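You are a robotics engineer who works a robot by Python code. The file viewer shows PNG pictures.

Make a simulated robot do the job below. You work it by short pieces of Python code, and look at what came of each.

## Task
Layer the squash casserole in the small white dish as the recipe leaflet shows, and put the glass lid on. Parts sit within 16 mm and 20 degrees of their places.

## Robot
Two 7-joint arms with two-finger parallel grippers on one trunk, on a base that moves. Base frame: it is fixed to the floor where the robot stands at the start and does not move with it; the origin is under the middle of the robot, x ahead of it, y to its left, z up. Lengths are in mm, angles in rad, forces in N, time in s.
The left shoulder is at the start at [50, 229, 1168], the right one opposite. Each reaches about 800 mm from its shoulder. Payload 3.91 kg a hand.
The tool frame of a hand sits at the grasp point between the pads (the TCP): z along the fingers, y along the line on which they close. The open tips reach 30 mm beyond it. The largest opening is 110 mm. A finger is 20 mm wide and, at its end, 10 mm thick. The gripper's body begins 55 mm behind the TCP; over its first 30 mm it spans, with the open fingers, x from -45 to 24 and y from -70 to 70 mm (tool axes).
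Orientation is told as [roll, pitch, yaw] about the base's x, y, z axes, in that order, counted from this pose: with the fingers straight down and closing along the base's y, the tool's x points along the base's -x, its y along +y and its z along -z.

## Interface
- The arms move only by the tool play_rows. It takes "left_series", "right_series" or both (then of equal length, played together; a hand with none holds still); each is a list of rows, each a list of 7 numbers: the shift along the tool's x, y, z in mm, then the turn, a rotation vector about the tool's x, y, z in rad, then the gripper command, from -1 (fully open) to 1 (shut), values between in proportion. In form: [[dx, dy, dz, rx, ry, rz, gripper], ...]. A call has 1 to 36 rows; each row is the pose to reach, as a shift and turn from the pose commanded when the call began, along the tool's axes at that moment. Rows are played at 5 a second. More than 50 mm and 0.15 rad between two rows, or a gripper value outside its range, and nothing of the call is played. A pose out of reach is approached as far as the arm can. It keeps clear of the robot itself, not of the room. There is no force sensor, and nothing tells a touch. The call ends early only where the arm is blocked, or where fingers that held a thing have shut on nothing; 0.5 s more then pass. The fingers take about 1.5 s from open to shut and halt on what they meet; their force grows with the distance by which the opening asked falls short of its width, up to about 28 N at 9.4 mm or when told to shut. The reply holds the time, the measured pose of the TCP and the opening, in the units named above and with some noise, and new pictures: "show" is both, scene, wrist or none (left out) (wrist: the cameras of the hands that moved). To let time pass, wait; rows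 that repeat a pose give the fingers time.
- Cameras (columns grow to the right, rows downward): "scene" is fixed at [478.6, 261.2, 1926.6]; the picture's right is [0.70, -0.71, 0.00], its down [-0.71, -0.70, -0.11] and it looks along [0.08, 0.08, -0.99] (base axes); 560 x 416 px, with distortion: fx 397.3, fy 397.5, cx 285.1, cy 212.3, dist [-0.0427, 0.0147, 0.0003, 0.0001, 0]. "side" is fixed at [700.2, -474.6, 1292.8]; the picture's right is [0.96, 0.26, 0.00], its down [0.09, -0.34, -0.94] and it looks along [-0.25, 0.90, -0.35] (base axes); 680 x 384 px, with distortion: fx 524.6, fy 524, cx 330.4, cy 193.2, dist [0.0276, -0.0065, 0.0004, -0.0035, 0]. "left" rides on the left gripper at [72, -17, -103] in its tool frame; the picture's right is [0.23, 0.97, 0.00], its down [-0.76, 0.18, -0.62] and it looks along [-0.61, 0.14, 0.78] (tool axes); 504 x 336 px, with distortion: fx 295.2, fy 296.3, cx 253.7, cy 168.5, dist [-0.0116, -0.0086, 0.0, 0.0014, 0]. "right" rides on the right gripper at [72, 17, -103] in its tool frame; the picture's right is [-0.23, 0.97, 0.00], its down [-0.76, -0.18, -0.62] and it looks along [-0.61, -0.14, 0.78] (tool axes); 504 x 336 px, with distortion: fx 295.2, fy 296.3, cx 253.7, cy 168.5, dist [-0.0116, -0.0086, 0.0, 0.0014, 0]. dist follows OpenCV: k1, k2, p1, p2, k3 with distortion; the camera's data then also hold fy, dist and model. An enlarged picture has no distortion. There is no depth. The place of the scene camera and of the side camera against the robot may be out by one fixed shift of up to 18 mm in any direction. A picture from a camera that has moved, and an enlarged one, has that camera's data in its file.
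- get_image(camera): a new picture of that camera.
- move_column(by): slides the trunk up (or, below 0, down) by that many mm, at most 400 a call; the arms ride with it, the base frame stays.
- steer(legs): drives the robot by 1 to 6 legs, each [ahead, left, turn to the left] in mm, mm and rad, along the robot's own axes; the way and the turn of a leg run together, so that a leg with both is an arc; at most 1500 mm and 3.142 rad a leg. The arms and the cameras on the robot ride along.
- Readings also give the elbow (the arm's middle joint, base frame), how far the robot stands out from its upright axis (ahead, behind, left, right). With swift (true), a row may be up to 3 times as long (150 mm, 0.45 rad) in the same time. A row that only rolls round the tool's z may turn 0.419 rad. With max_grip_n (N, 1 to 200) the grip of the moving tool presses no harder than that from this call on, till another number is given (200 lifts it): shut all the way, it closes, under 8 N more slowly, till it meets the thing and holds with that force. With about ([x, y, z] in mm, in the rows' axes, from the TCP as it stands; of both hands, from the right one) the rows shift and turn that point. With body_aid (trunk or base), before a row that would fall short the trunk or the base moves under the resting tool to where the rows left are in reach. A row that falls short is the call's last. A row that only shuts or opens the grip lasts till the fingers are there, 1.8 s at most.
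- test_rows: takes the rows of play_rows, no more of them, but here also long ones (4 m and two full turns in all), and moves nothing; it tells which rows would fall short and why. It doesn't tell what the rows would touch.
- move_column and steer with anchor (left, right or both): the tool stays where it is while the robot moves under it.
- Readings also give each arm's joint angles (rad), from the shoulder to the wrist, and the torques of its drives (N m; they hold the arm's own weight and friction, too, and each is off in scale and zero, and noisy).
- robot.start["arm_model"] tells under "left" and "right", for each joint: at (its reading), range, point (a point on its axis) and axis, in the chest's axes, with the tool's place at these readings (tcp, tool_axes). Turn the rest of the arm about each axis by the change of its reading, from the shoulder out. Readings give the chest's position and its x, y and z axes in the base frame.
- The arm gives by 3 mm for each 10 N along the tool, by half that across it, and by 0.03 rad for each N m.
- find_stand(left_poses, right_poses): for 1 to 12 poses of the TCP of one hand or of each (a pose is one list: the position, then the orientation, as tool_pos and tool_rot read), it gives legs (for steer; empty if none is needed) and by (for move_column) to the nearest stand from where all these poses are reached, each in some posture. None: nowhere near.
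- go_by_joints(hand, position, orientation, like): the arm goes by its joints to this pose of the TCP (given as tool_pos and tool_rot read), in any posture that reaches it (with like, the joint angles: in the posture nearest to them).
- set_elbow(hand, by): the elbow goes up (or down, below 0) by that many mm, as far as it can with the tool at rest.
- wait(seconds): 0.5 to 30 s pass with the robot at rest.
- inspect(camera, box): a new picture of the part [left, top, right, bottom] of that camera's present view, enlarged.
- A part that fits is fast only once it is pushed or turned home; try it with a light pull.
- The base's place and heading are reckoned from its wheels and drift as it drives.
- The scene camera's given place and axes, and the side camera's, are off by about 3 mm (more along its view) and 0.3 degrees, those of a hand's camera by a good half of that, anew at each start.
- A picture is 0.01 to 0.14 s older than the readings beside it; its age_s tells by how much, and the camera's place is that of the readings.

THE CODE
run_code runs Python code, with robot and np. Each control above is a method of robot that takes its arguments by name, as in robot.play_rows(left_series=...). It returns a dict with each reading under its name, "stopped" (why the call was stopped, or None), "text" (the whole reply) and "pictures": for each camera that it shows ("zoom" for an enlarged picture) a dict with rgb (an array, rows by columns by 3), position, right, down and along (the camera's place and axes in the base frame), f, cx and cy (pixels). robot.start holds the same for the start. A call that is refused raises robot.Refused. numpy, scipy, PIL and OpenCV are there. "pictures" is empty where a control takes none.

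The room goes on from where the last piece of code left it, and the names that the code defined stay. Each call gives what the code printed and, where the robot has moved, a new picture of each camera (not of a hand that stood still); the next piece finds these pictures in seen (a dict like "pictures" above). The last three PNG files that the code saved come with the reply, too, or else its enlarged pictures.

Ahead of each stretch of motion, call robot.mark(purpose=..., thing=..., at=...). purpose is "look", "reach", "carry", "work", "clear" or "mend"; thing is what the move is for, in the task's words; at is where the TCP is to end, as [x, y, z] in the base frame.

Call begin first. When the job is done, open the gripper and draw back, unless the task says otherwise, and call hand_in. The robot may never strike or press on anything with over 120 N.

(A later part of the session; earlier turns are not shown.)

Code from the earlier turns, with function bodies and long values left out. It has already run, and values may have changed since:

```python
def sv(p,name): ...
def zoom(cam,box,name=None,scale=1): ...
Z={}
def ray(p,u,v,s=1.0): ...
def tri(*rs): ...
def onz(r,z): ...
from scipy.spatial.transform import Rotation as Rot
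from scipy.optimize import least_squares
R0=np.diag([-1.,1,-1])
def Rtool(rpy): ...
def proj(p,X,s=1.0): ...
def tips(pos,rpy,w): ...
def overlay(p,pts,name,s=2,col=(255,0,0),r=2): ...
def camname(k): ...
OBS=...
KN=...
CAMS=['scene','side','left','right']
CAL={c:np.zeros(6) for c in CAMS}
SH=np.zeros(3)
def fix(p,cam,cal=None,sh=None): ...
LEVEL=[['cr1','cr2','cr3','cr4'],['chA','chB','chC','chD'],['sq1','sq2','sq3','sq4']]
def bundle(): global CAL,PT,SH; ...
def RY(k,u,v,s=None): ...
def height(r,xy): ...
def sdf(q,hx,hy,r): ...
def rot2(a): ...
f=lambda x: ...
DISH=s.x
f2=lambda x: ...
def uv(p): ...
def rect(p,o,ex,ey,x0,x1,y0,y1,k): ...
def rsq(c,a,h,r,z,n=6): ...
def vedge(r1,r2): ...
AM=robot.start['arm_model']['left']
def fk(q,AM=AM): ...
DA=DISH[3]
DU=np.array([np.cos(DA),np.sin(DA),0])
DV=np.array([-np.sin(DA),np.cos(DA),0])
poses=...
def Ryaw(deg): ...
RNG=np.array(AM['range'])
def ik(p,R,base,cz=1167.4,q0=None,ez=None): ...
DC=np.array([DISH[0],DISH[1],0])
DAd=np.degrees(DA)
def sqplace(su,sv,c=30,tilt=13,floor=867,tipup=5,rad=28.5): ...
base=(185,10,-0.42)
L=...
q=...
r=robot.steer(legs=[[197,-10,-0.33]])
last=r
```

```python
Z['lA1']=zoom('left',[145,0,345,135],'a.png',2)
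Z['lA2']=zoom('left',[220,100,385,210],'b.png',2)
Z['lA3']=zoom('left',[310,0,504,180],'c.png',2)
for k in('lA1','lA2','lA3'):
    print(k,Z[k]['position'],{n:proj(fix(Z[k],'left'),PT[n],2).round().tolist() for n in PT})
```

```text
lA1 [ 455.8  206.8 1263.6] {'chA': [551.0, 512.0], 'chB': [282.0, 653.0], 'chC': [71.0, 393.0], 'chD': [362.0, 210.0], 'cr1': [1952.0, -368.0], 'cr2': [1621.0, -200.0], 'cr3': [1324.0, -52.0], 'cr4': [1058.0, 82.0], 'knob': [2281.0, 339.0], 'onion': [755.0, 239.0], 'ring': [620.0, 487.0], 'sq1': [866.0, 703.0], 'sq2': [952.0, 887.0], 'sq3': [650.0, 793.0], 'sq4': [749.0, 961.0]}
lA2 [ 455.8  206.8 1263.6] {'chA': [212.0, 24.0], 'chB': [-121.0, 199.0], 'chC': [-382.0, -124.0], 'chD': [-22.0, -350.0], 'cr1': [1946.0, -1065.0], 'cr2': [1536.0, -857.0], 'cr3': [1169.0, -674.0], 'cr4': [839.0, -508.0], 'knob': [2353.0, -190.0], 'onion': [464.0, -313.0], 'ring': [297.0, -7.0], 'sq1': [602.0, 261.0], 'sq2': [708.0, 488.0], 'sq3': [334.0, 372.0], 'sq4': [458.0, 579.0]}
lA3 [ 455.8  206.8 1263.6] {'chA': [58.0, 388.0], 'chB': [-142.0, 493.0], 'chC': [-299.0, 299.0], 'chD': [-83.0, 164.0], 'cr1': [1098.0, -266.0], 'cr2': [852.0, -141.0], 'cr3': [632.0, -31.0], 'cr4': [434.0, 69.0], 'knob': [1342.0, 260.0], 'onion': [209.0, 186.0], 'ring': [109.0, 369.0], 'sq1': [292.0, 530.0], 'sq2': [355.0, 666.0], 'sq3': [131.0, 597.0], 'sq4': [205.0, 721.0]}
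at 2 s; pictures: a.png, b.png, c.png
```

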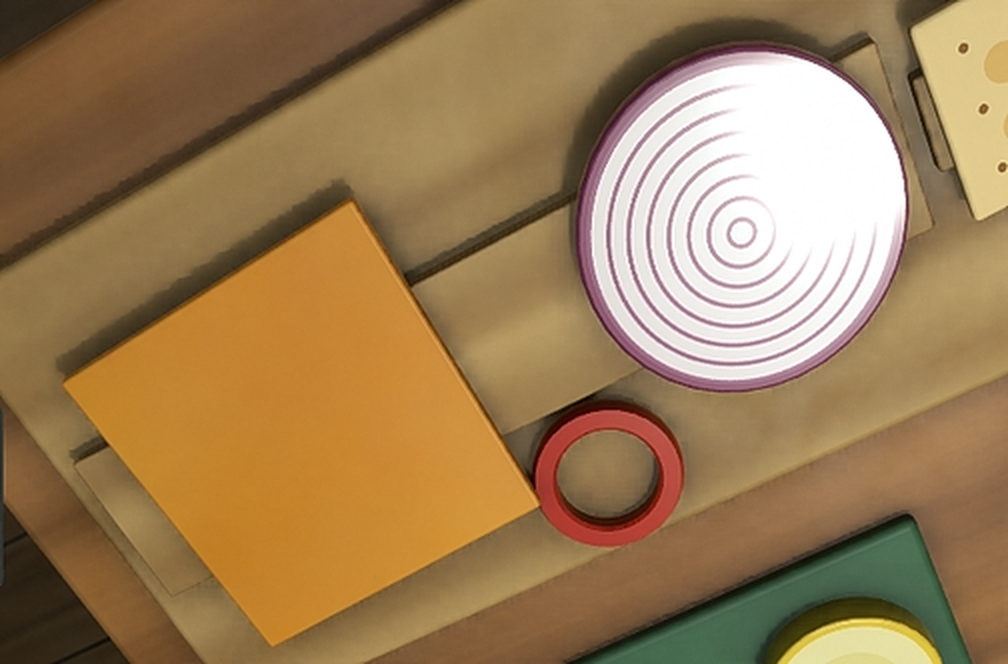

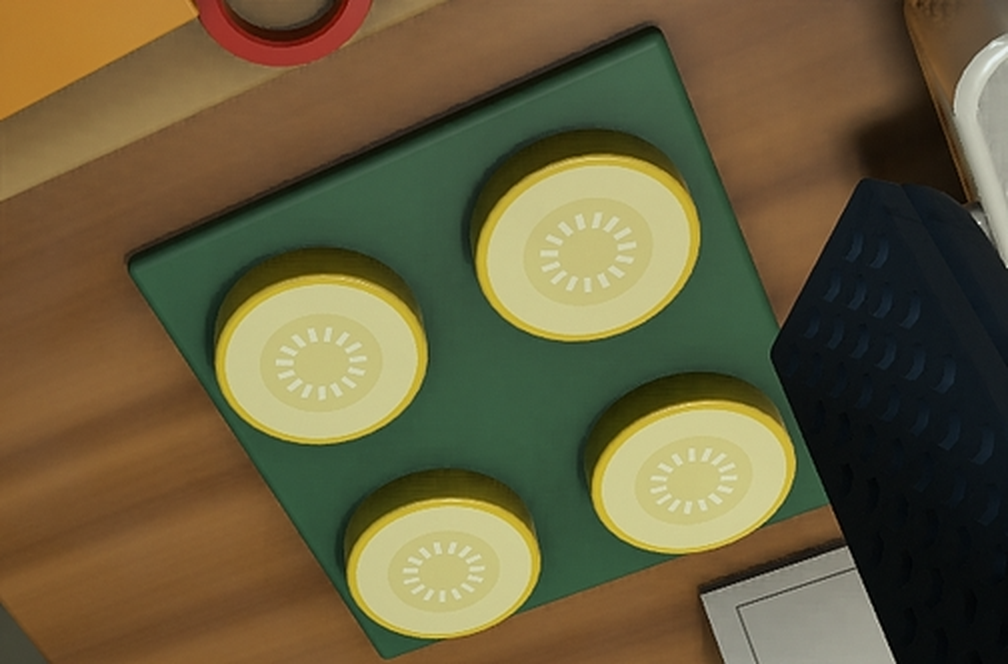

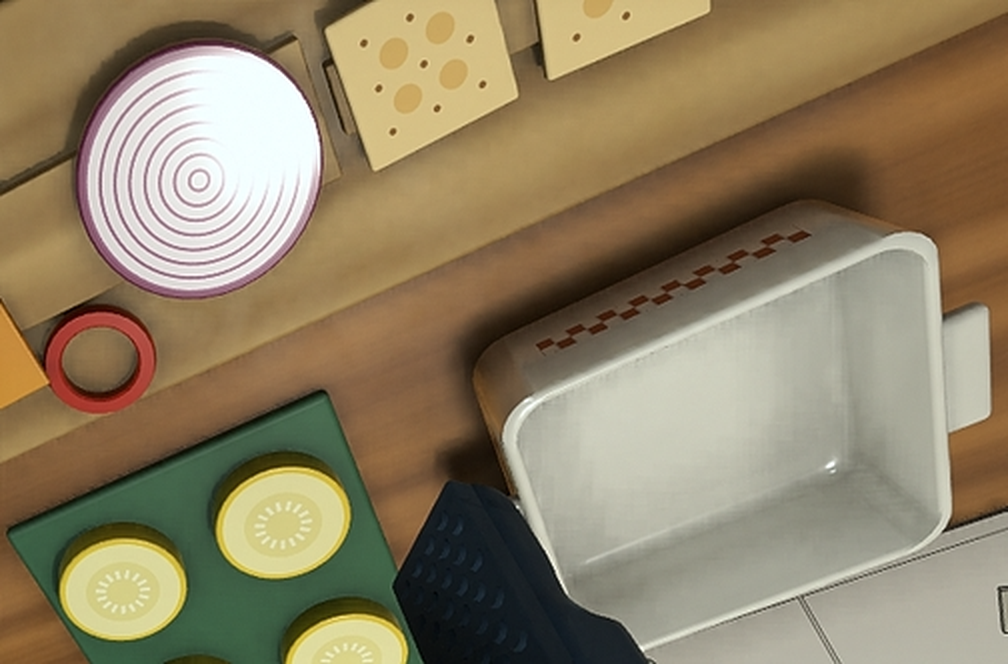

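```python
TL2=tips(last['left_tool_pos'],last['left_tool_rot'],110);TR2=tips(last['right_tool_pos'],last['right_tool_rot'],110)
Z['d_g1']=zoom('side',[285,75,400,140]);Z['d_g2']=zoom('side',[105,135,265,225])
overlay(fix(Z['d_g1'],'side'),TL2,'a.png',1.6);overlay(fix(Z['d_g2'],'side'),TR2,'b.png',1.6)
print(np.c_[TL2,proj(fix(Z['d_g1'],'side'),TL2,1.6)]);print(np.c_[TR2,proj(fix(Z['d_g2'],'side'),TR2,1.6)])
Z['lA4']=zoom('left',[100,50,400,200])
overlay(fix(Z['lA4'],'left'),TL2,'c.png',2)
print(proj(fix(Z['lA4'],'left'),TL2,2))
```

```text
[[ 523.09  145.82 1130.3   381.78  502.16]
 [ 504.17  152.28 1130.3   260.67  482.34]
 [ 519.86  136.36 1130.3   338.3   516.34]
 [ 500.94  142.82 1130.3   216.47  496.06]
 [ 558.63  249.92 1130.3   800.45  365.64]
 [ 539.71  256.38 1130.3   687.13  349.96]
 [ 561.86  259.38 1130.3   833.82  354.76]
 [ 542.94  265.84 1130.3   721.18  339.39]]
[[ 467.85 -157.09 1127.8   274.31  536.37]
 [ 448.91 -150.65 1127.8   162.79  498.1 ]
 [ 464.63 -166.56 1127.8   198.18  564.87]
 [ 445.69 -160.11 1127.8    86.51  525.13]
 [ 503.29  -52.95 1127.8   951.89  282.66]
 [ 484.35  -46.51 1127.8   845.11  256.32]
 [ 506.51  -43.49 1127.8  1001.91  263.93]
 [ 487.57  -37.04 1127.8   895.72  238.39]]
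[[170.73 318.02]
 [172.55 195.18]
 [102.99 304.75]
 [ 98.84 179.48]
 [840.21 449.13]
 [894.63 348.96]
 [894.95 459.86]
 [953.16 361.42]]
at 2 s; pictures: a.png, b.png, c.png
```

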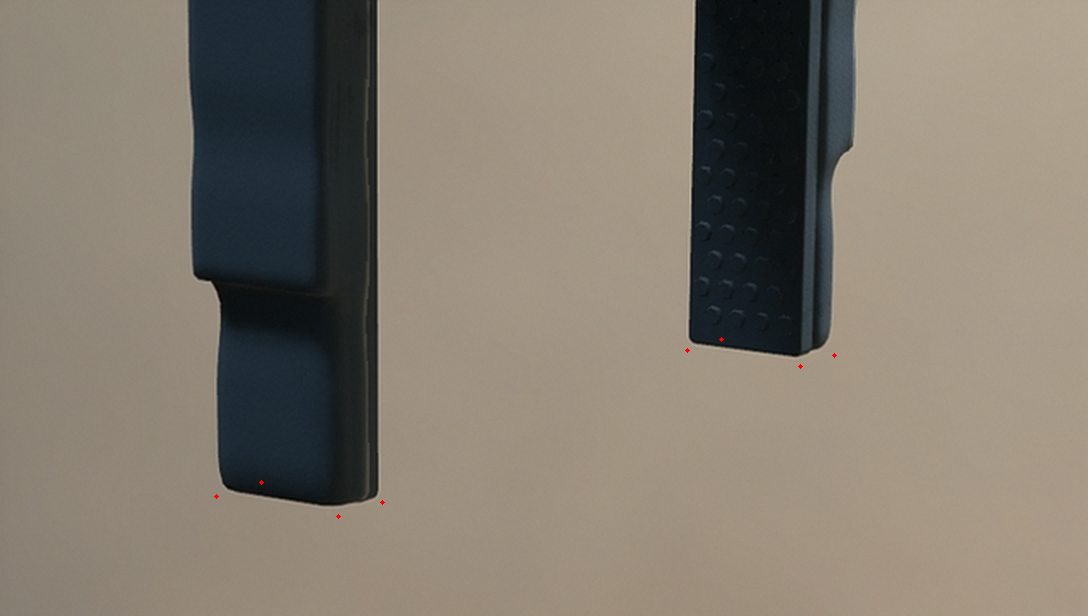

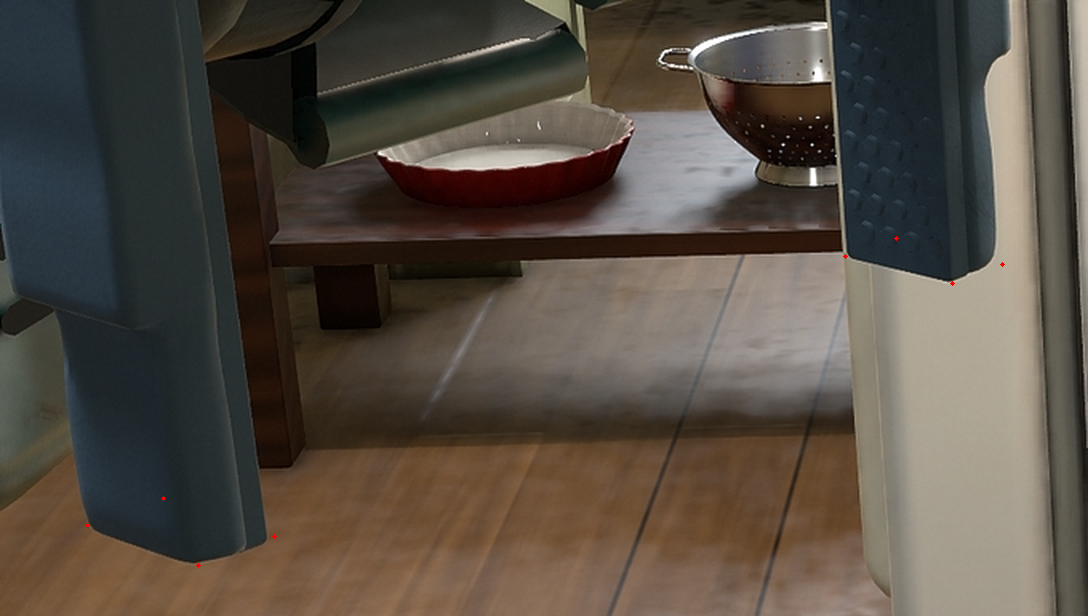

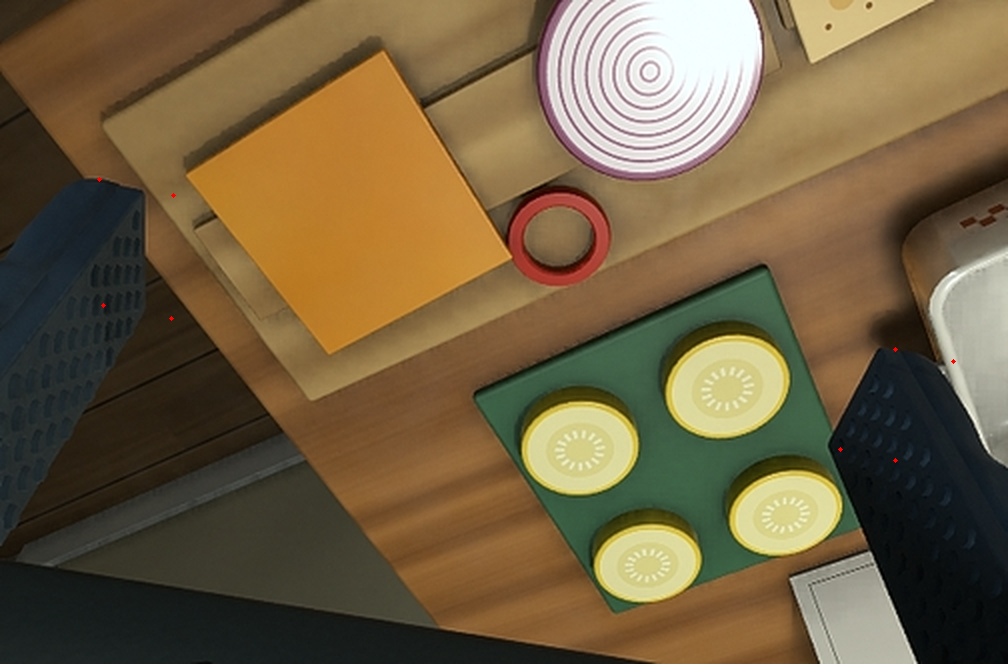

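```python
np.set_printoptions(precision=4)
for i in range(4):
    r=robot.get_image(camera='left');p=r['pictures']['left'];print([k for k in r],r['text'][:200],p['position'],p['right'],p['along'])
for rr in (robot.start,last):
    p=rr['pictures'].get('left',seen['left']);R=Rtool(rr['left_tool_rot'])
    print(R.T@(p['position']-np.array(rr['left_tool_pos'])),R.T@p['right'],R.T@p['down'],R.T@p['along'])
np.set_printoptions(precision=2)
Z['lF1']=zoom('left',[90,70,174,126],'a.png',2)
Z['lF2']=zoom('left',[330,120,414,176],'b.png',2)
print(Z['lF1']['position'])
```

```text
['stopped', 'text', 'taken', 'pictures'] taken [ 455.8  206.8 1263.6] [0.1    0.995  0.0002] [ 0.6195 -0.062  -0.7826]
['stopped', 'text', 'taken', 'pictures'] taken [ 455.8  206.8 1263.6] [0.1    0.995  0.0002] [ 0.6195 -0.062  -0.7826]
['stopped', 'text', 'taken', 'pictures'] taken [ 455.8  206.8 1263.6] [0.1    0.995  0.0002] [ 0.6195 -0.062  -0.7826]
['stopped', 'text', 'taken', 'pictures'] taken [ 455.8  206.8 1263.6] [0.1    0.995  0.0002] [ 0.6195 -0.062  -0.7826]
[  71.5874  -15.9681 -103.4445] [0.2271 0.9739 0.0006] [-0.7615  0.178  -0.6234] [-0.6071  0.141   0.7819]
[  73.3869  -19.0318 -103.3   ] [ 0.2268  0.9739 -0.0002] [-0.7622  0.1774 -0.6226] [-0.6063  0.1415  0.7826]
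[ 455.8  206.8 1263.6]
at 2 s; pictures: a.png, b.png
```

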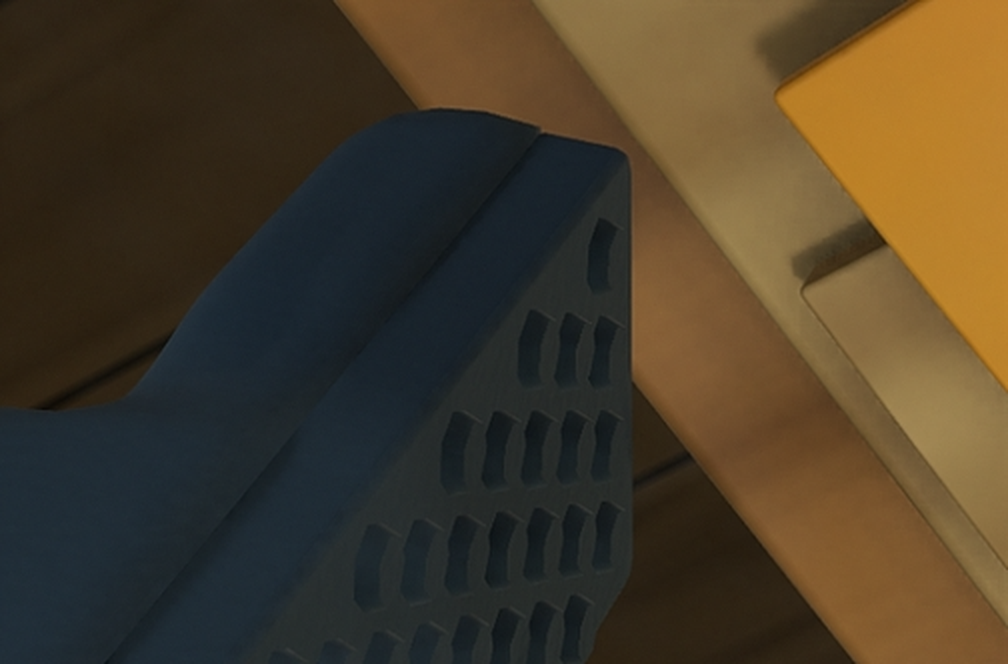

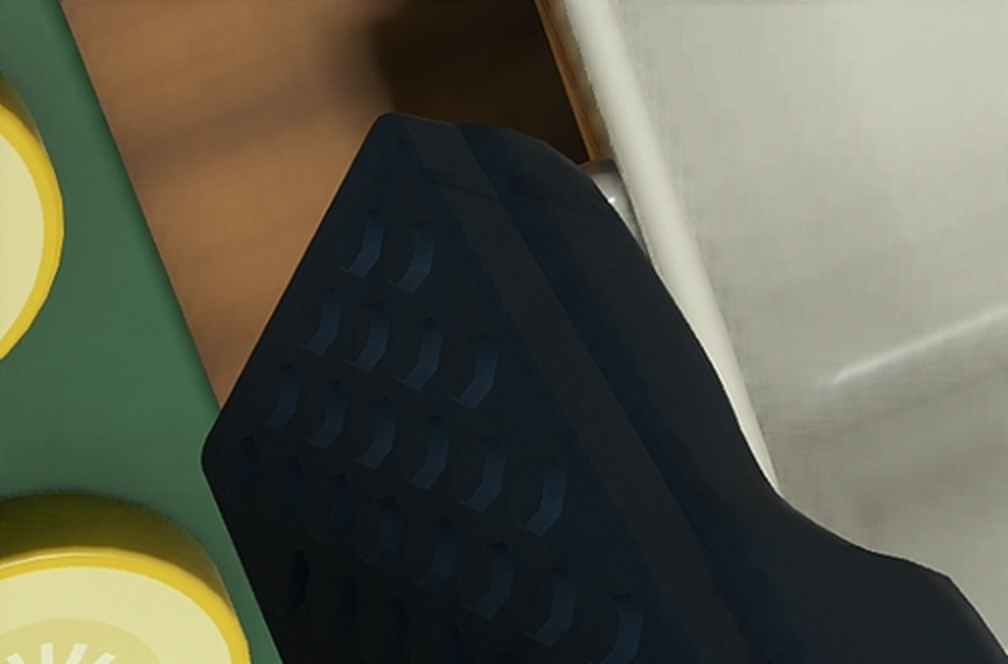

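```python
def orth(A):
    u,_,vt=np.linalg.svd(A);return u@vt
AC=orth(np.array([[0.227,0.9739,0],[-0.7619,0.1776,-0.6229],[-0.6066,0.1413,0.7823]]).T);PC=np.array([72,-16.8,-103.3])
def toolof(p):
    R=orth(np.stack([p['right'],p['down'],p['along']],1))@AC.T
    return p['position']-R@PC,R
def now(): return toolof(robot.get_image(camera='left')['pictures']['left'])
tp,tR=toolof(Z['lF1']);print(tp)
HF=[(tp+tR@np.array(x),k,u,v,2) for x,k,u,v in [((10,-55,30),'lF1',631,152),((-10,-55,30),'lF1',632,578),((10,55,30),'lF2',381,110),((-10,55,30),'lF2',198,459)]]
KN2=[(tp+tR@np.array(x),'d_g1',u,v,1.6) for x,u,v in [((-10,-55,30),378,497),((-10,55,30),801,357),((10,55,30),689,342)]]
KN2+=[(TR2[0],'d_g2',267,541,1.6),(TR2[4],'d_g2',952,283,1.6),(TR2[5],'d_g2',847,257,1.6)]
OBS+=[('chA','lA1',540,505,2),('chB','lA1',272,647,2),('chC','lA1',63,385,2),('chD','lA1',351,203,2),('onion','lA1',741.5,232,2),('ring','lA1',608,478,2),
('sq1','lA2',588.5,252,2),('sq2','lA2',694,480.5,2),('sq3','lA2',321.5,363,2),('sq4','lA2',444,572,2),('cr4','lA3',423.5,64,2)]
OLD={'l0','l1','r0'}
def bundle(verbose=True):
    global CAL,SH,PT
    names=sorted({o[0] for o in OBS})
    X0=[tri(*[ray(Z[o[1]],*o[2:5]) for o in OBS if o[0]==n])[0] for n in names]
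    def unpack(x):
        return x[:3],{c:x[3+6*i:9+6*i]*np.array([1,1,1,1e-3,1e-3,1e-3]) for i,c in enumerate(CAMS)},dict(zip(names,x[30:].reshape(-1,3)))
    def res(x):
        sh,cal,pt=unpack(x); dr=x[27:30]; Rd=Rot.from_euler('z',dr[2]*1e-3).as_matrix();td=np.array([dr[0],dr[1],0])
        r=[sh/10,dr/np.array([4,4,8])]
        for c in CAMS:
            r.append(cal[c]/(np.array([2.5,2.5,4,.004,.004,.004])*(1.2 if c in('scene','side') else .6)))
        F={k:fix(Z[k],camname(k),cal,sh) for k in {o[1] for o in OBS+KN+KN2+HF}}
        for n,k,u,v,s in OBS:
            o,d=ray(F[k],u,v,s)
            if k in OLD: o=Rd@o+td;d=Rd@d
            r.append(np.cross(pt[n]-o,d)/(0.7 if k in OLD else 0.4))
        for X,k,u,v,s in KN:
            o,d=ray(F[k],u,v,s); r.append(np.cross(Rd@X+td-o,d)/1.5)
        for X,k,u,v,s in KN2:
            o,d=ray(F[k],u,v,s); r.append(np.cross(X-o,d)/(1.5 if k=='d_g2' else 0.5))
        for X,k,u,v,s in HF:
            o,d=ray(F[k],u,v,s); r.append(np.cross(X-o,d)/0.3)
        for L in LEVEL:
            z=np.array([pt[n][2] for n in L]); r.append((z-z.mean())/0.2)
        return np.concatenate(r)
    sol=least_squares(res,np.r_[np.zeros(30),np.ravel(X0)])
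    SH,CAL,PT=unpack(sol.x)
    C=np.sqrt(np.diag(np.linalg.inv(sol.jac.T@sol.jac)))
    print('cost',sol.cost,'SH',SH,'drift',sol.x[27:30]); print(sol.x[3:27].reshape(4,6))
    for i,n in enumerate(names): print(n,PT[n],C[30+3*i:33+3*i])
bundle()
RIM=[('s_dish',*x) for x in [(430,72),(600,133),(780,200),(828,250),(815,315),(700,615),(670,672),(620,690),(560,671),(400,610),(240,548),(190,490),(205,435),(320,140),(350,82),(390,64)]]
RIM+=[('d_dish',*x) for x in [(260,158),(560,143),(660,140),(800,222),(880,289),(924,335),(850,360),(500,379),(280,286),(198,185)]]
def fitdish(RIM):
    rs=[RY(*x) for x in RIM]
    f=lambda x:[sdf(rot2(-x[3])@(onz(r,x[2])[:2]-x[:2]),x[4],x[5],x[6]) for r in rs]
    s=least_squares(f,[680,440,922,0.4,75,75,15]);print('dish',s.x,np.degrees(s.x[3]),abs(s.fun).max());return s.x
DISH=fitdish(RIM)
Z['lA5']=zoom('left',[365,45,504,180])
overlay(fix(Z['lA5'],'left'),np.vstack([rsq(DISH,DISH[3],71,17.7,DISH[2]),rsq(DISH,DISH[3],62,12,DISH[2]-53)]),'a.png',2.4,(255,0,0),1)
```

```text
[ 529.33  199.46 1160.27]
cost 21.407903284108464 SH [ -1.52  -3.71 -12.97] drift [-1.14 -1.73 -2.37]
[[-0.03  2.56  4.88 -5.17 -2.31  4.84]
 [ 1.82 -1.24  1.1   2.19 -2.74 -2.1 ]
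 [ 0.4  -2.19  0.13  2.52 -1.36  0.03]
 [ 1.69 -2.04 -0.38  2.51  2.3  -1.13]]
chA [635.77 186.27 883.68] [0.53 0.56 0.84]
chB [674.1   99.99 883.64] [0.64 0.59 0.85]
chC [587.92  61.47 883.59] [0.52 0.6  0.84]
chD [549.54 147.74 883.65] [0.44 0.53 0.84]
cr1 [472.58 485.59 884.85] [0.7  1.04 0.99]
cr2 [494.5  429.25 884.82] [0.61 0.92 0.98]
cr3 [516.01 372.81 884.82] [0.54 0.81 0.97]
cr4 [537.72 316.33 884.79] [0.46 0.68 0.97]
knob [627.08 629.83 895.22] [0.81 1.64 1.36]
onion [565.4  244.31 887.78] [0.44 0.58 0.93]
ring [632.05 206.26 879.07] [0.52 0.57 0.95]
sq1 [710.24 277.58 883.58] [0.64 0.69 0.96]
sq2 [789.39 309.21 883.58] [0.82 0.81 0.97]
sq3 [738.5  208.31 883.54] [0.72 0.63 0.96]
sq4 [817.56 239.27 883.58] [0.9  0.73 0.97]
dish [682.1  436.09 918.89   0.41  70.54  70.96  18.48] 23.53632454524659 0.8989852898406383
at 2 s; pictures: a.png
```

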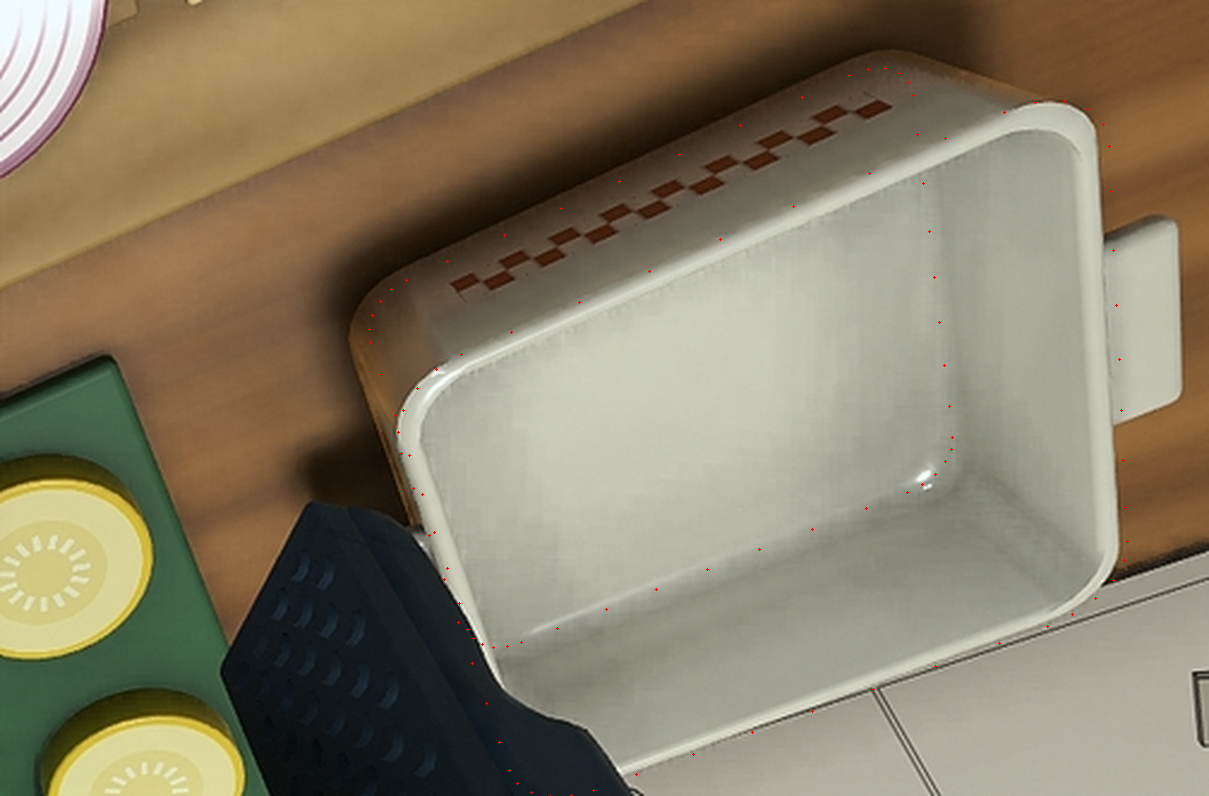

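```python
from scipy.spatial.transform import Slerp
UP=np.array([0,0,1.])
def G(w): return float(np.clip(1-2*w/110,-1,1))
def dense(pts,rad):
    pts=[np.array(p,float) for p in pts];out=[pts[0]]
    def line(b):
        a=out[-1];n=max(1,int(np.linalg.norm(b-a)/0.5));out.extend(a+(b-a)*t for t in np.linspace(0,1,n+1)[1:])
    for i in range(1,len(pts)-1):
        a,b,c=pts[i-1:i+2];rr=rad[i-1] if np.ndim(rad) else rad
        r1,r2=(rr if np.ndim(rr) else (rr,rr))
        r1=min(r1,np.linalg.norm(b-out[-1])*.999);r2=min(r2,np.linalg.norm(c-b)*(.5 if i<len(pts)-2 else .999))
        p0=b+(a-b)/np.linalg.norm(a-b)*r1;p2=b+(c-b)/np.linalg.norm(c-b)*r2
        line(p0);out.extend((1-t)**2*p0+2*t*(1-t)*b+t*t*p2 for t in np.linspace(0,1,int((r1+r2)*2)+2)[1:])
    line(pts[-1]);return np.array(out)
def plan(pts,R1=None,rad=30,rot=(0,0),v=42,acc=12,vend=None,start=None):
    """path from the present pose through pts; turning from rot[0] mm after the start to rot[1] mm before the end"""
    p0,Ra=now() if start is None else start; R1=Ra if R1 is None else R1
    Q=dense([p0]+list(pts),rad);s=np.r_[0,np.cumsum(np.linalg.norm(np.diff(Q,axis=0),axis=1))];Lg=s[-1]
    rv=Rot.from_matrix(Ra.T@R1).as_rotvec();ang=np.linalg.norm(rv)
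    x=np.clip((s-rot[0])/max(Lg-rot[0]-rot[1],1e-3),0,1);w=np.clip(np.minimum(x,1-x)/.15,0,1)
    fr=np.r_[0,np.cumsum((w[1:]+w[:-1])*np.diff(s))];fr=fr/fr[-1] if fr[-1]>0 else x
    vm=np.minimum(v,0.135/np.maximum(ang*np.gradient(fr,s+np.arange(len(s))*1e-9),1e-9))
    vm=np.minimum(vm,np.sqrt(2*acc*s+1));vm=np.minimum(vm,np.sqrt(2*(vend or acc*.6)*(Lg-s)+1))
    for i in range(1,len(s)): vm[i]=min(vm[i],np.sqrt(vm[i-1]**2+2*acc*(s[i]-s[i-1])))
    for i in range(len(s)-2,-1,-1): vm[i]=min(vm[i],np.sqrt(vm[i+1]**2+2*acc*(s[i+1]-s[i])))
    t=np.r_[0,np.cumsum(np.diff(s)*2/(vm[1:]+vm[:-1]))];n=max(1,int(np.ceil(t[-1])))
    ts=np.linspace(0,t[-1],n+1)[1:]
    Pp=np.stack([np.interp(ts,t,Q[:,k]) for k in range(3)],1);F=np.interp(ts,t,fr)
    return np.c_[(Pp-p0)@Ra,F[:,None]*rv],np.interp(ts,t,s)
def report(r,tgt=None,Rt=None):
    p,R=now()
    print('t',r['t'],'stopped',r['stopped'],'pos',p,'err',None if tgt is None else p-tgt,'rerr',None if Rt is None else np.degrees(Rot.from_matrix(R@Rt.T).as_rotvec()),'w',r['left_grip_width'])
    print('  q',r['left_joint angles'],'tq',r['left_joint torques'],'elbow uv',uv(np.array(r['left_elbow'])),'chest',r['chest position'])
    if r['stopped']: print(r['text'])
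def go(pts,R1=None,g=1.0,g0=None,gafter=0,test=False,force=None,**kw):
    global last
    rows,s=plan(pts,R1,**kw)
    gs=np.full(len(s),g) if g0 is None else g0+(g-g0)*np.clip((s-gafter)/max((s[-1]-gafter)*.6,1e-3),0,1)
    rows=np.c_[rows,gs].tolist()
    if test: print(len(rows),robot.test_rows(left_series=rows)['text']);return
    k={} if force is None else {'max_grip_n':force}
    last=robot.play_rows(left_series=rows,**k);print(len(rows),'rows',end=' ');report(last,np.array(pts[-1]),R1);return last
def grip(g,force=None):
    global last
    k={} if force is None else {'max_grip_n':force}
    last=robot.play_rows(left_series=[[0,0,0,0,0,0,g]],**k);report(last);return last
DA=DISH[3];DAd=np.degrees(DA);DU=np.array([np.cos(DA),np.sin(DA),0]);DV=np.array([-np.sin(DA),np.cos(DA),0]);DC=np.array([DISH[0],DISH[1],0])
T=np.array([*PT['sq2'][:2],904.5])
go([T+110*UP,T+35*UP],Ryaw(DAd+45),g=G(73),g0=-1,rad=[(120,60)],rot=(0,15),test=True)
```

```text
17 every row is in reach
at 2 s; pictures: scene, side
```

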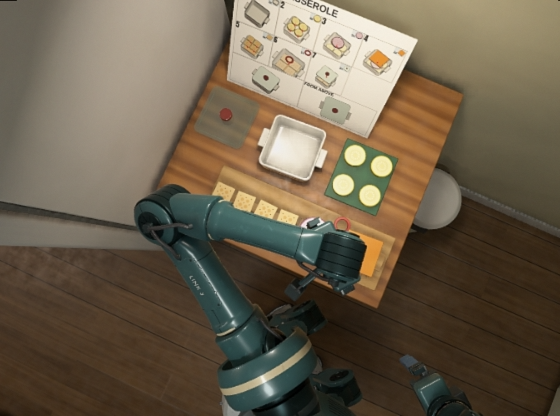

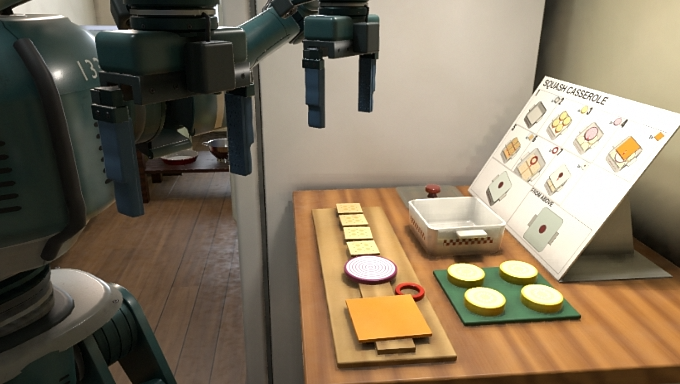

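```python
robot.mark(purpose='reach',thing='squash slice',at=T.tolist())
go([T+110*UP,T+30*UP],Ryaw(DAd+45),g=G(73),g0=-1,rad=[(120,60)],rot=(0,15))
def toolpts(w):
    p,R=now();return np.array([p+R@np.array([x,sy*y,30]) for sy in(-1,1) for y in (w/2,w/2+10) for x in(-10,10)])
def circ(c,r,n=24): return np.array(c)+r*np.array([[np.cos(t),np.sin(t),0] for t in np.linspace(0,2*np.pi,n,endpoint=False)])
def zat(cam,X,half):
    p=fix(robot.get_image(camera=cam)['pictures'][cam],cam);c=proj(p,X);H,W=p['rgb'].shape[:2]
    h=half*p['f']/((X-p['position'])@p['along']);h=min(max(h,W/12),W/2);hv=h*H/W
    c=np.clip(c,[h,hv],[W-h,H-hv])
    return zoom(cam,[int(c[0]-h),int(c[1]-hv),int(c[0]+h),int(c[1]+hv)])
Z['lB1']=zat('left',PT['sq2'],75);Z['dB1']=zat('side',PT['sq2']+15*UP,75)
pts=np.vstack([toolpts(last['left_grip_width']),PT['sq2'],circ(PT['sq2'],28)])
overlay(fix(Z['lB1'],'left'),pts,'a.png',2);overlay(fix(Z['dB1'],'side'),pts,'b.png',1.6)
print(np.c_[proj(fix(Z['lB1'],'left'),pts[:9],2),proj(fix(Z['dB1'],'side'),pts[:9],1.6)])
```

```text
17 rows t 5.7 stopped None pos [791.74 309.3  936.21] err [2.35 0.08 1.71] rerr [ 0.17 -0.    0.22] w 72.7
  q [-0.859, 2.115, 0.276, 1.339, -1.018, 1.068, -1.681] tq [9.96, 6.93, 4.37, -2.75, -0.08, 0.05, -0.02] elbow uv [ 627.58  147.24 1262.5 ] chest [193.9, -41.2, 1166.1]
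[[215.98 425.75 818.12 309.75]
 [227.88 290.53 781.43 357.65]
 [141.39 411.13 883.33 327.45]
 [146.86 273.25 847.63 376.04]
 [719.48 524.42 370.06 188.1 ]
 [771.38 406.39 327.06 231.45]
 [783.83 537.03 311.79 172.28]
 [840.41 421.11 268.04 215.05]
 [507.32 337.65 536.05 392.54]]
at 6 s; pictures: scene, left, side, a.png, b.png
```

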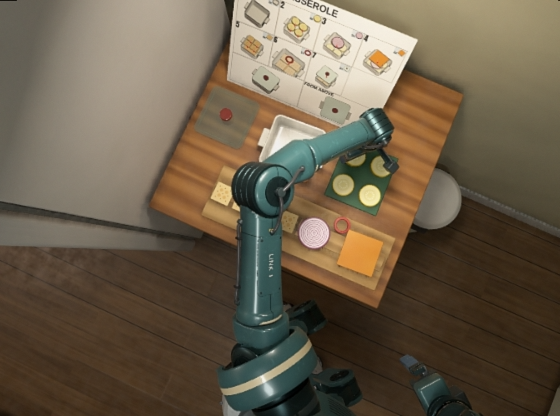

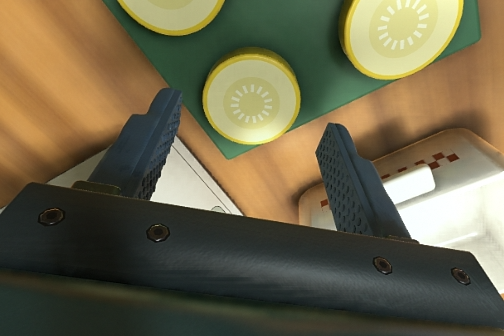

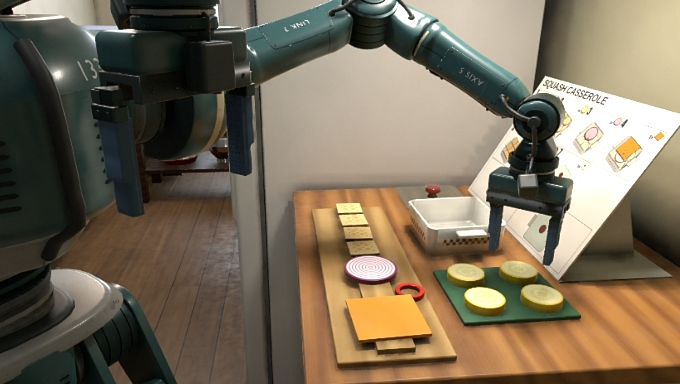

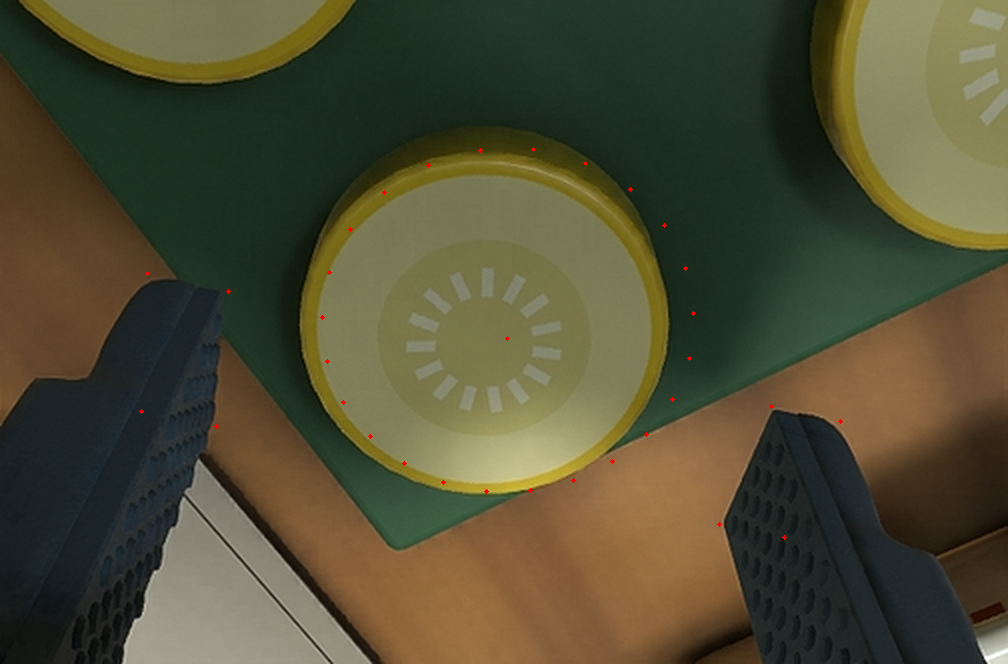

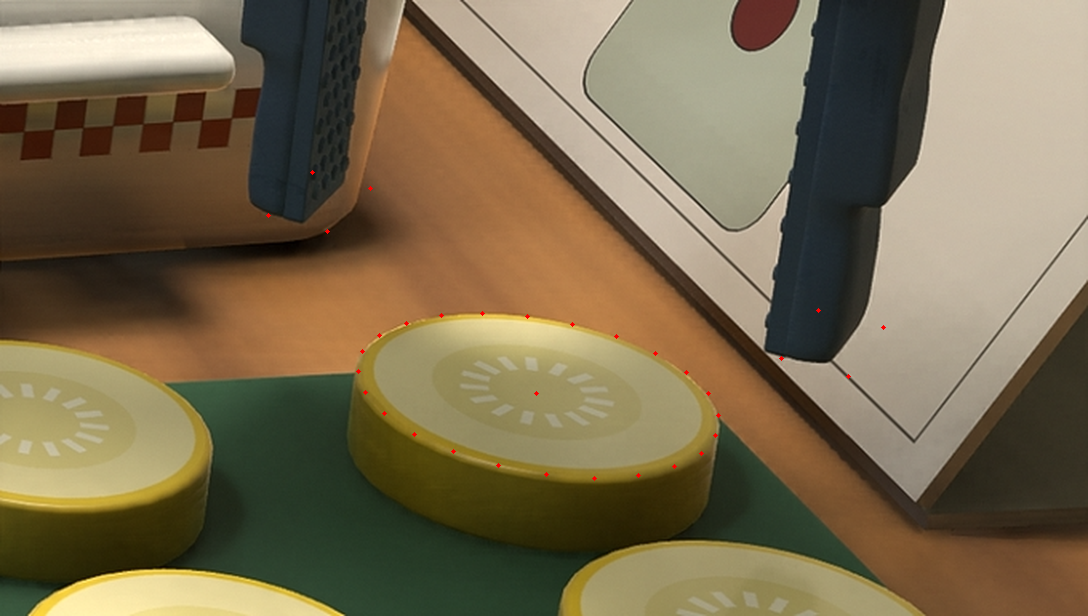

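```python
print(last['text'])
def fkb(r):
    t,R,_=fk(r['left_joint angles']);C=np.array(r['chest axes']).T
    return C@t+np.array(r['chest position'])
print('fk',fkb(last),'now',now()[0],'target',T+30*UP, toolof(seen['left'])[0],toolof(last['pictures']['left'])[0] if 'left' in last['pictures'] else None)
print('start fk',fkb(robot.start),toolof(robot.start['pictures']['left'])[0],robot.start['left_tool_pos'])
Z['lB2']=zoom('left',[285,110,504,255],'a.png',2)
Z['lB3']=zoom('left',[320,0,480,105],'b.png',2)
overlay(fix(Z['lB2'],'left'),rsq(DISH,DISH[3],70.7,18,DISH[2]),'a.png',2,(255,0,0),1)
print(proj(fix(Z['lB3'],'left'),PT['sq1'],2))
```

```text
t: 5.7
left_tool_pos: [792.6, 310.7, 936.2]
left_tool_rot: [0.001, -0.002, 1.198]
left_grip_width: 72.7
left_joint angles: [-0.859, 2.115, 0.276, 1.339, -1.018, 1.068, -1.681]
left_joint torques: [9.96, 6.93, 4.37, -2.75, -0.08, 0.05, -0.02]
left_elbow: [532.5, 363.3, 1262.5]
right_tool_pos: [476.2, -101.9, 1158.0]
right_tool_rot: [0.0, 0.0, -0.328]
right_grip_width: 110.0
right_joint angles: [1.862, 0.126, -1.23, 1.862, -1.173, 1.831, -1.302]
right_joint torques: [9.87, 1.97, 4.98, -1.74, -0.07, 0.02, 0.02]
right_elbow: [437.7, -390.7, 1263.6]
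left joints allow a turn about the tool's z of: [1.396, -5.061]
trunk travel left (down, up): [-388.0, 115.0]
robot x, y, heading: [192.1, -44.4, -0.329]
stands out: [511.0, 295.0, 572.0, 311.0]
chest position: [193.9, -41.2, 1166.1]
chest axes: [[0.9465, -0.3227, 0.0], [0.3227, 0.9465, 0.0], [0.0, 0.0, 1.0]]
fk [793.05 311.15 933.74] now [791.74 309.3  936.21] target [789.39 309.21 934.5 ] [791.74 309.3  936.21] None
start fk [ 242.89  338.31 1160.42] [ 242.18  338.89 1160.89] [241.7, 338.1, 1160.7]
[572.27 145.34]
at 6 s; pictures: b.png, a.png
```

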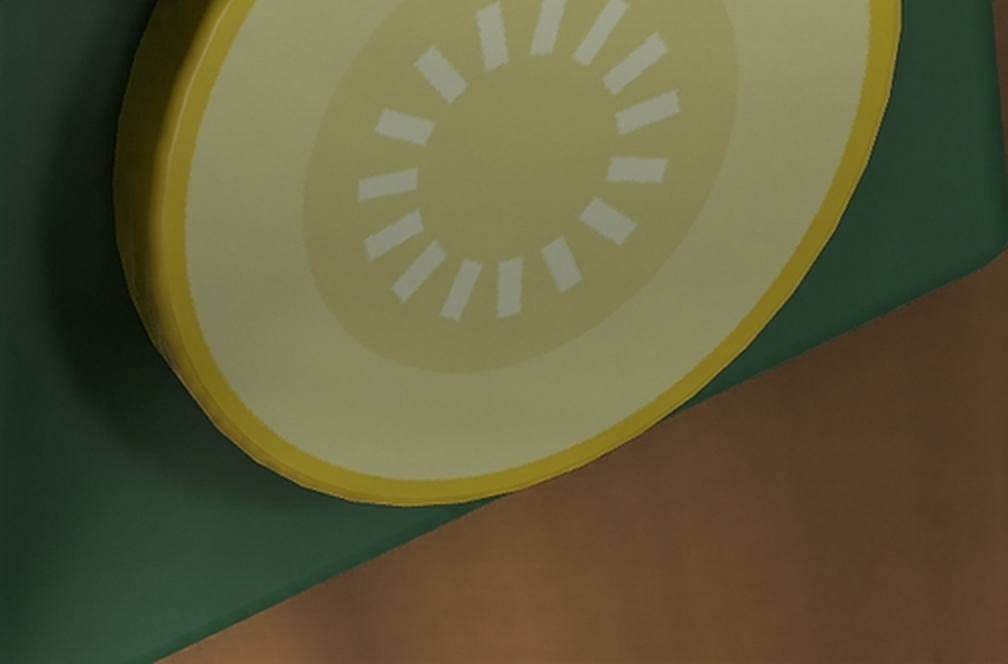

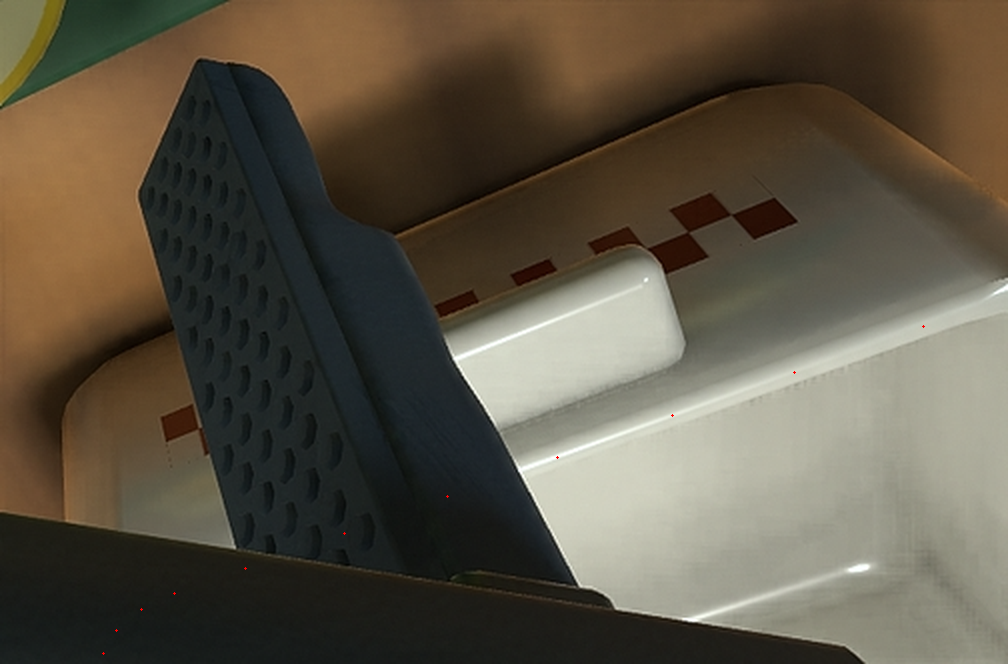

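```python
BP=0.7
POSE={'A':toolof(Z['lF1']),'B':toolof(Z['lB1'])}
# hand-camera sightings of world points: (pose,key,name,u,v)
HW=[('A',o[1],o[0],o[2],o[3]) for o in OBS if o[1].startswith('lA')]+[('B','lB1','sq2',484.5,339),('B','lB3','sq1',517,154)]
# tool points seen: (pose,key,toolpoint,u,v)
HT=[('A','lF1',(9.8,-55-BP,30),631,152),('A','lF1',(-9.8,-55-BP,30),632,578),('A','lF2',(9.8,55+BP,30),381,110),('A','lF2',(-9.8,55+BP,30),198,459),
('B','lB1',(9.8,-36.35-BP,30),223,292),('B','lB1',(9.8,36.35+BP,30),774,408),('B','lB1',(-9.8,36.35+BP,30),723,525),
('A','d_g1',(-9.8,-55-BP,30),378,497),('A','d_g1',(-9.8,55+BP,30),801,357),('A','d_g1',(9.8,55+BP,30),689,342),
('B','dB1',(9.8,36.35+BP,30),303,223),('B','dB1',(9.8,-36.35-BP,30),767,355)]
def bundle2():
    global CAL,PT,OFF
    FO=[o for o in OBS if o[1][0] in 'sd'];names=sorted({o[0] for o in FO});ps=sorted(POSE);C3=['scene','side','left'];sc=np.array([1,1,1,1e-3,1e-3,1e-3]);n0=18+6*len(ps)
    def unpack(x):
        cal=dict(CAL);cal.update({c:x[6*i:6*i+6]*sc for i,c in enumerate(C3)})
        return cal,{p:x[18+6*i:24+6*i]*sc for i,p in enumerate(ps)},dict(zip(names,x[n0:].reshape(-1,3)))
    def res(x):
        cal,off,pt=unpack(x);r=[]
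        for c in C3: r.append(cal[c]/(np.array([3,3,5,.004,.004,.004])*(1.2 if c!='left' else .6)))
        for p in ps: r.append(off[p]/np.array([2,2,1.5,.004,.004,.004]))
        F={k:fix(Z[k],camname(k),cal) for k in {o[1] for o in FO+HW+HT}};SC={'s':1.8,'d':1.6,'l':2}
        def mv(p,X): return POSE[p][0]+off[p][:3]+Rot.from_rotvec(off[p][3:]).apply(X-POSE[p][0])
        for n,k,u,v,s in FO:
            o,d=ray(F[k],u,v,s);r.append(np.cross(pt[n]-o,d)/0.3)
        for p,k,n,u,v in HW:
            o,d=ray(F[k],u,v,2);o2=mv(p,o);d=mv(p,o+d)-o2;r.append(np.cross(pt[n]-o2,d)/0.3)
        for p,k,X,u,v in HT:
            X=POSE[p][0]+POSE[p][1]@np.array(X);o,d=ray(F[k],u,v,SC[k[0]])
            r.append(np.cross((X if k[0]=='l' else mv(p,X))-o,d)/0.25)
        for L in LEVEL:
            z=np.array([pt[n][2] for n in L]); r.append((z-z.mean())/0.2)
        return np.concatenate(r)
    sol=least_squares(res,np.r_[np.concatenate([CAL[c]/sc for c in C3]),np.zeros(6*len(ps)),np.ravel([PT[n] for n in names])])
    CAL,OFF,PT=unpack(sol.x);print('cost',sol.cost);print(sol.x[:n0].reshape(-1,6));print({n:PT[n].round(1).tolist() for n in names})
bundle2();DISH=fitdish(RIM)
print('mat',tri(RY('s_sq',143,570),RY('d_sq',36,178)),tri(RY('s_ch',781,97),RY('d_sq',248,528)))
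a=onz(RY('dB1',570,481),PT['sq2'][2]-1);print(np.linalg.norm(a-PT['sq2']),height(RY('dB1',566,551),a))
```

```text
cost 11.762219790478849
[[-0.92  2.48  4.01 -4.1  -0.57  5.6 ]
 [ 1.83 -2.24  0.01  0.38 -1.14 -2.16]
 [ 0.32 -2.21 -1.11  1.22 -0.79  0.79]
 [ 1.37 -0.09 -0.15 -0.89  0.91  0.27]
 [-1.14  0.    0.08  1.1   3.31  0.02]]
{'chA': [637.3, 186.1, 883.4], 'chB': [675.6, 99.7, 883.3], 'chC': [589.2, 61.2, 883.3], 'chD': [550.8, 147.6, 883.3], 'cr1': [474.2, 486.0, 883.9], 'cr2': [496.1, 429.6, 883.8], 'cr3': [517.5, 373.1, 883.9], 'cr4': [539.1, 316.7, 883.8], 'knob': [629.1, 630.7, 894.0], 'onion': [566.8, 244.4, 887.1], 'ring': [633.6, 206.2, 878.6], 'sq1': [712.0, 277.7, 883.1], 'sq2': [791.4, 309.3, 883.1], 'sq3': [740.3, 208.2, 883.1], 'sq4': [819.6, 239.2, 883.2]}
dish [683.97 436.45 918.09   0.41  70.71  70.94  18.27] 23.492995948036228 0.9801304450505484
mat (array([661.  , 295.22, 867.59]), [0.0, 0.0]) (array([715.13, 159.42, 868.45]), [0.4, 0.4])
27.70603783881359 [796.   281.74 869.63]
at 6 s; pictures: none, as the robot has not moved
```

```python
DA=DISH[3];DAd=np.degrees(DA);DU=np.array([np.cos(DA),np.sin(DA),0]);DV=np.array([-np.sin(DA),np.cos(DA),0]);DC=np.array([DISH[0],DISH[1],0])
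def gogrip(pts,R1,w,force,**kw):
    global last
    rows,s=plan(pts,R1,**kw);rows=np.c_[rows,np.full(len(s),G(w))].tolist();rows.append(rows[-1][:6]+[1.0])
    last=robot.play_rows(left_series=rows,max_grip_n=force);print(len(rows),'rows',end=' ');report(last,np.array(pts[-1]),R1)
T=np.array([*PT['sq2'][:2],904.0])-OFF['B'][:3]
robot.mark(purpose='reach',thing='squash slice',at=T.tolist())
gogrip([T],Ryaw(DAd+45),73,10)
Z['lC1']=zat('left',PT['sq2'],60);Z['dC1']=zat('side',PT['sq2']+5*UP,75)
pts=np.vstack([toolpts(last['left_grip_width']),PT['sq2'],circ(PT['sq2'],28)])
overlay(fix(Z['lC1'],'left'),pts,'a.png',2);overlay(fix(Z['dC1'],'side'),pts,'b.png',1.6)
```

```text
5 rows t 9.0 stopped None pos [792.53 309.65 902.64] err [-0.03  0.35 -1.28] rerr [-0.23 -0.18 -0.42] w 55.6
  q [-0.963, 2.121, 0.302, 1.316, -1.002, 0.991, -1.703] tq [9.75, 6.47, 4.27, -2.91, -0.04, -0.01, -0.01] elbow uv [ 633.43  139.63 1248.  ] chest [193.9, -41.2, 1166.1]
at 9 s; pictures: scene, left, side, a.png, b.png
```

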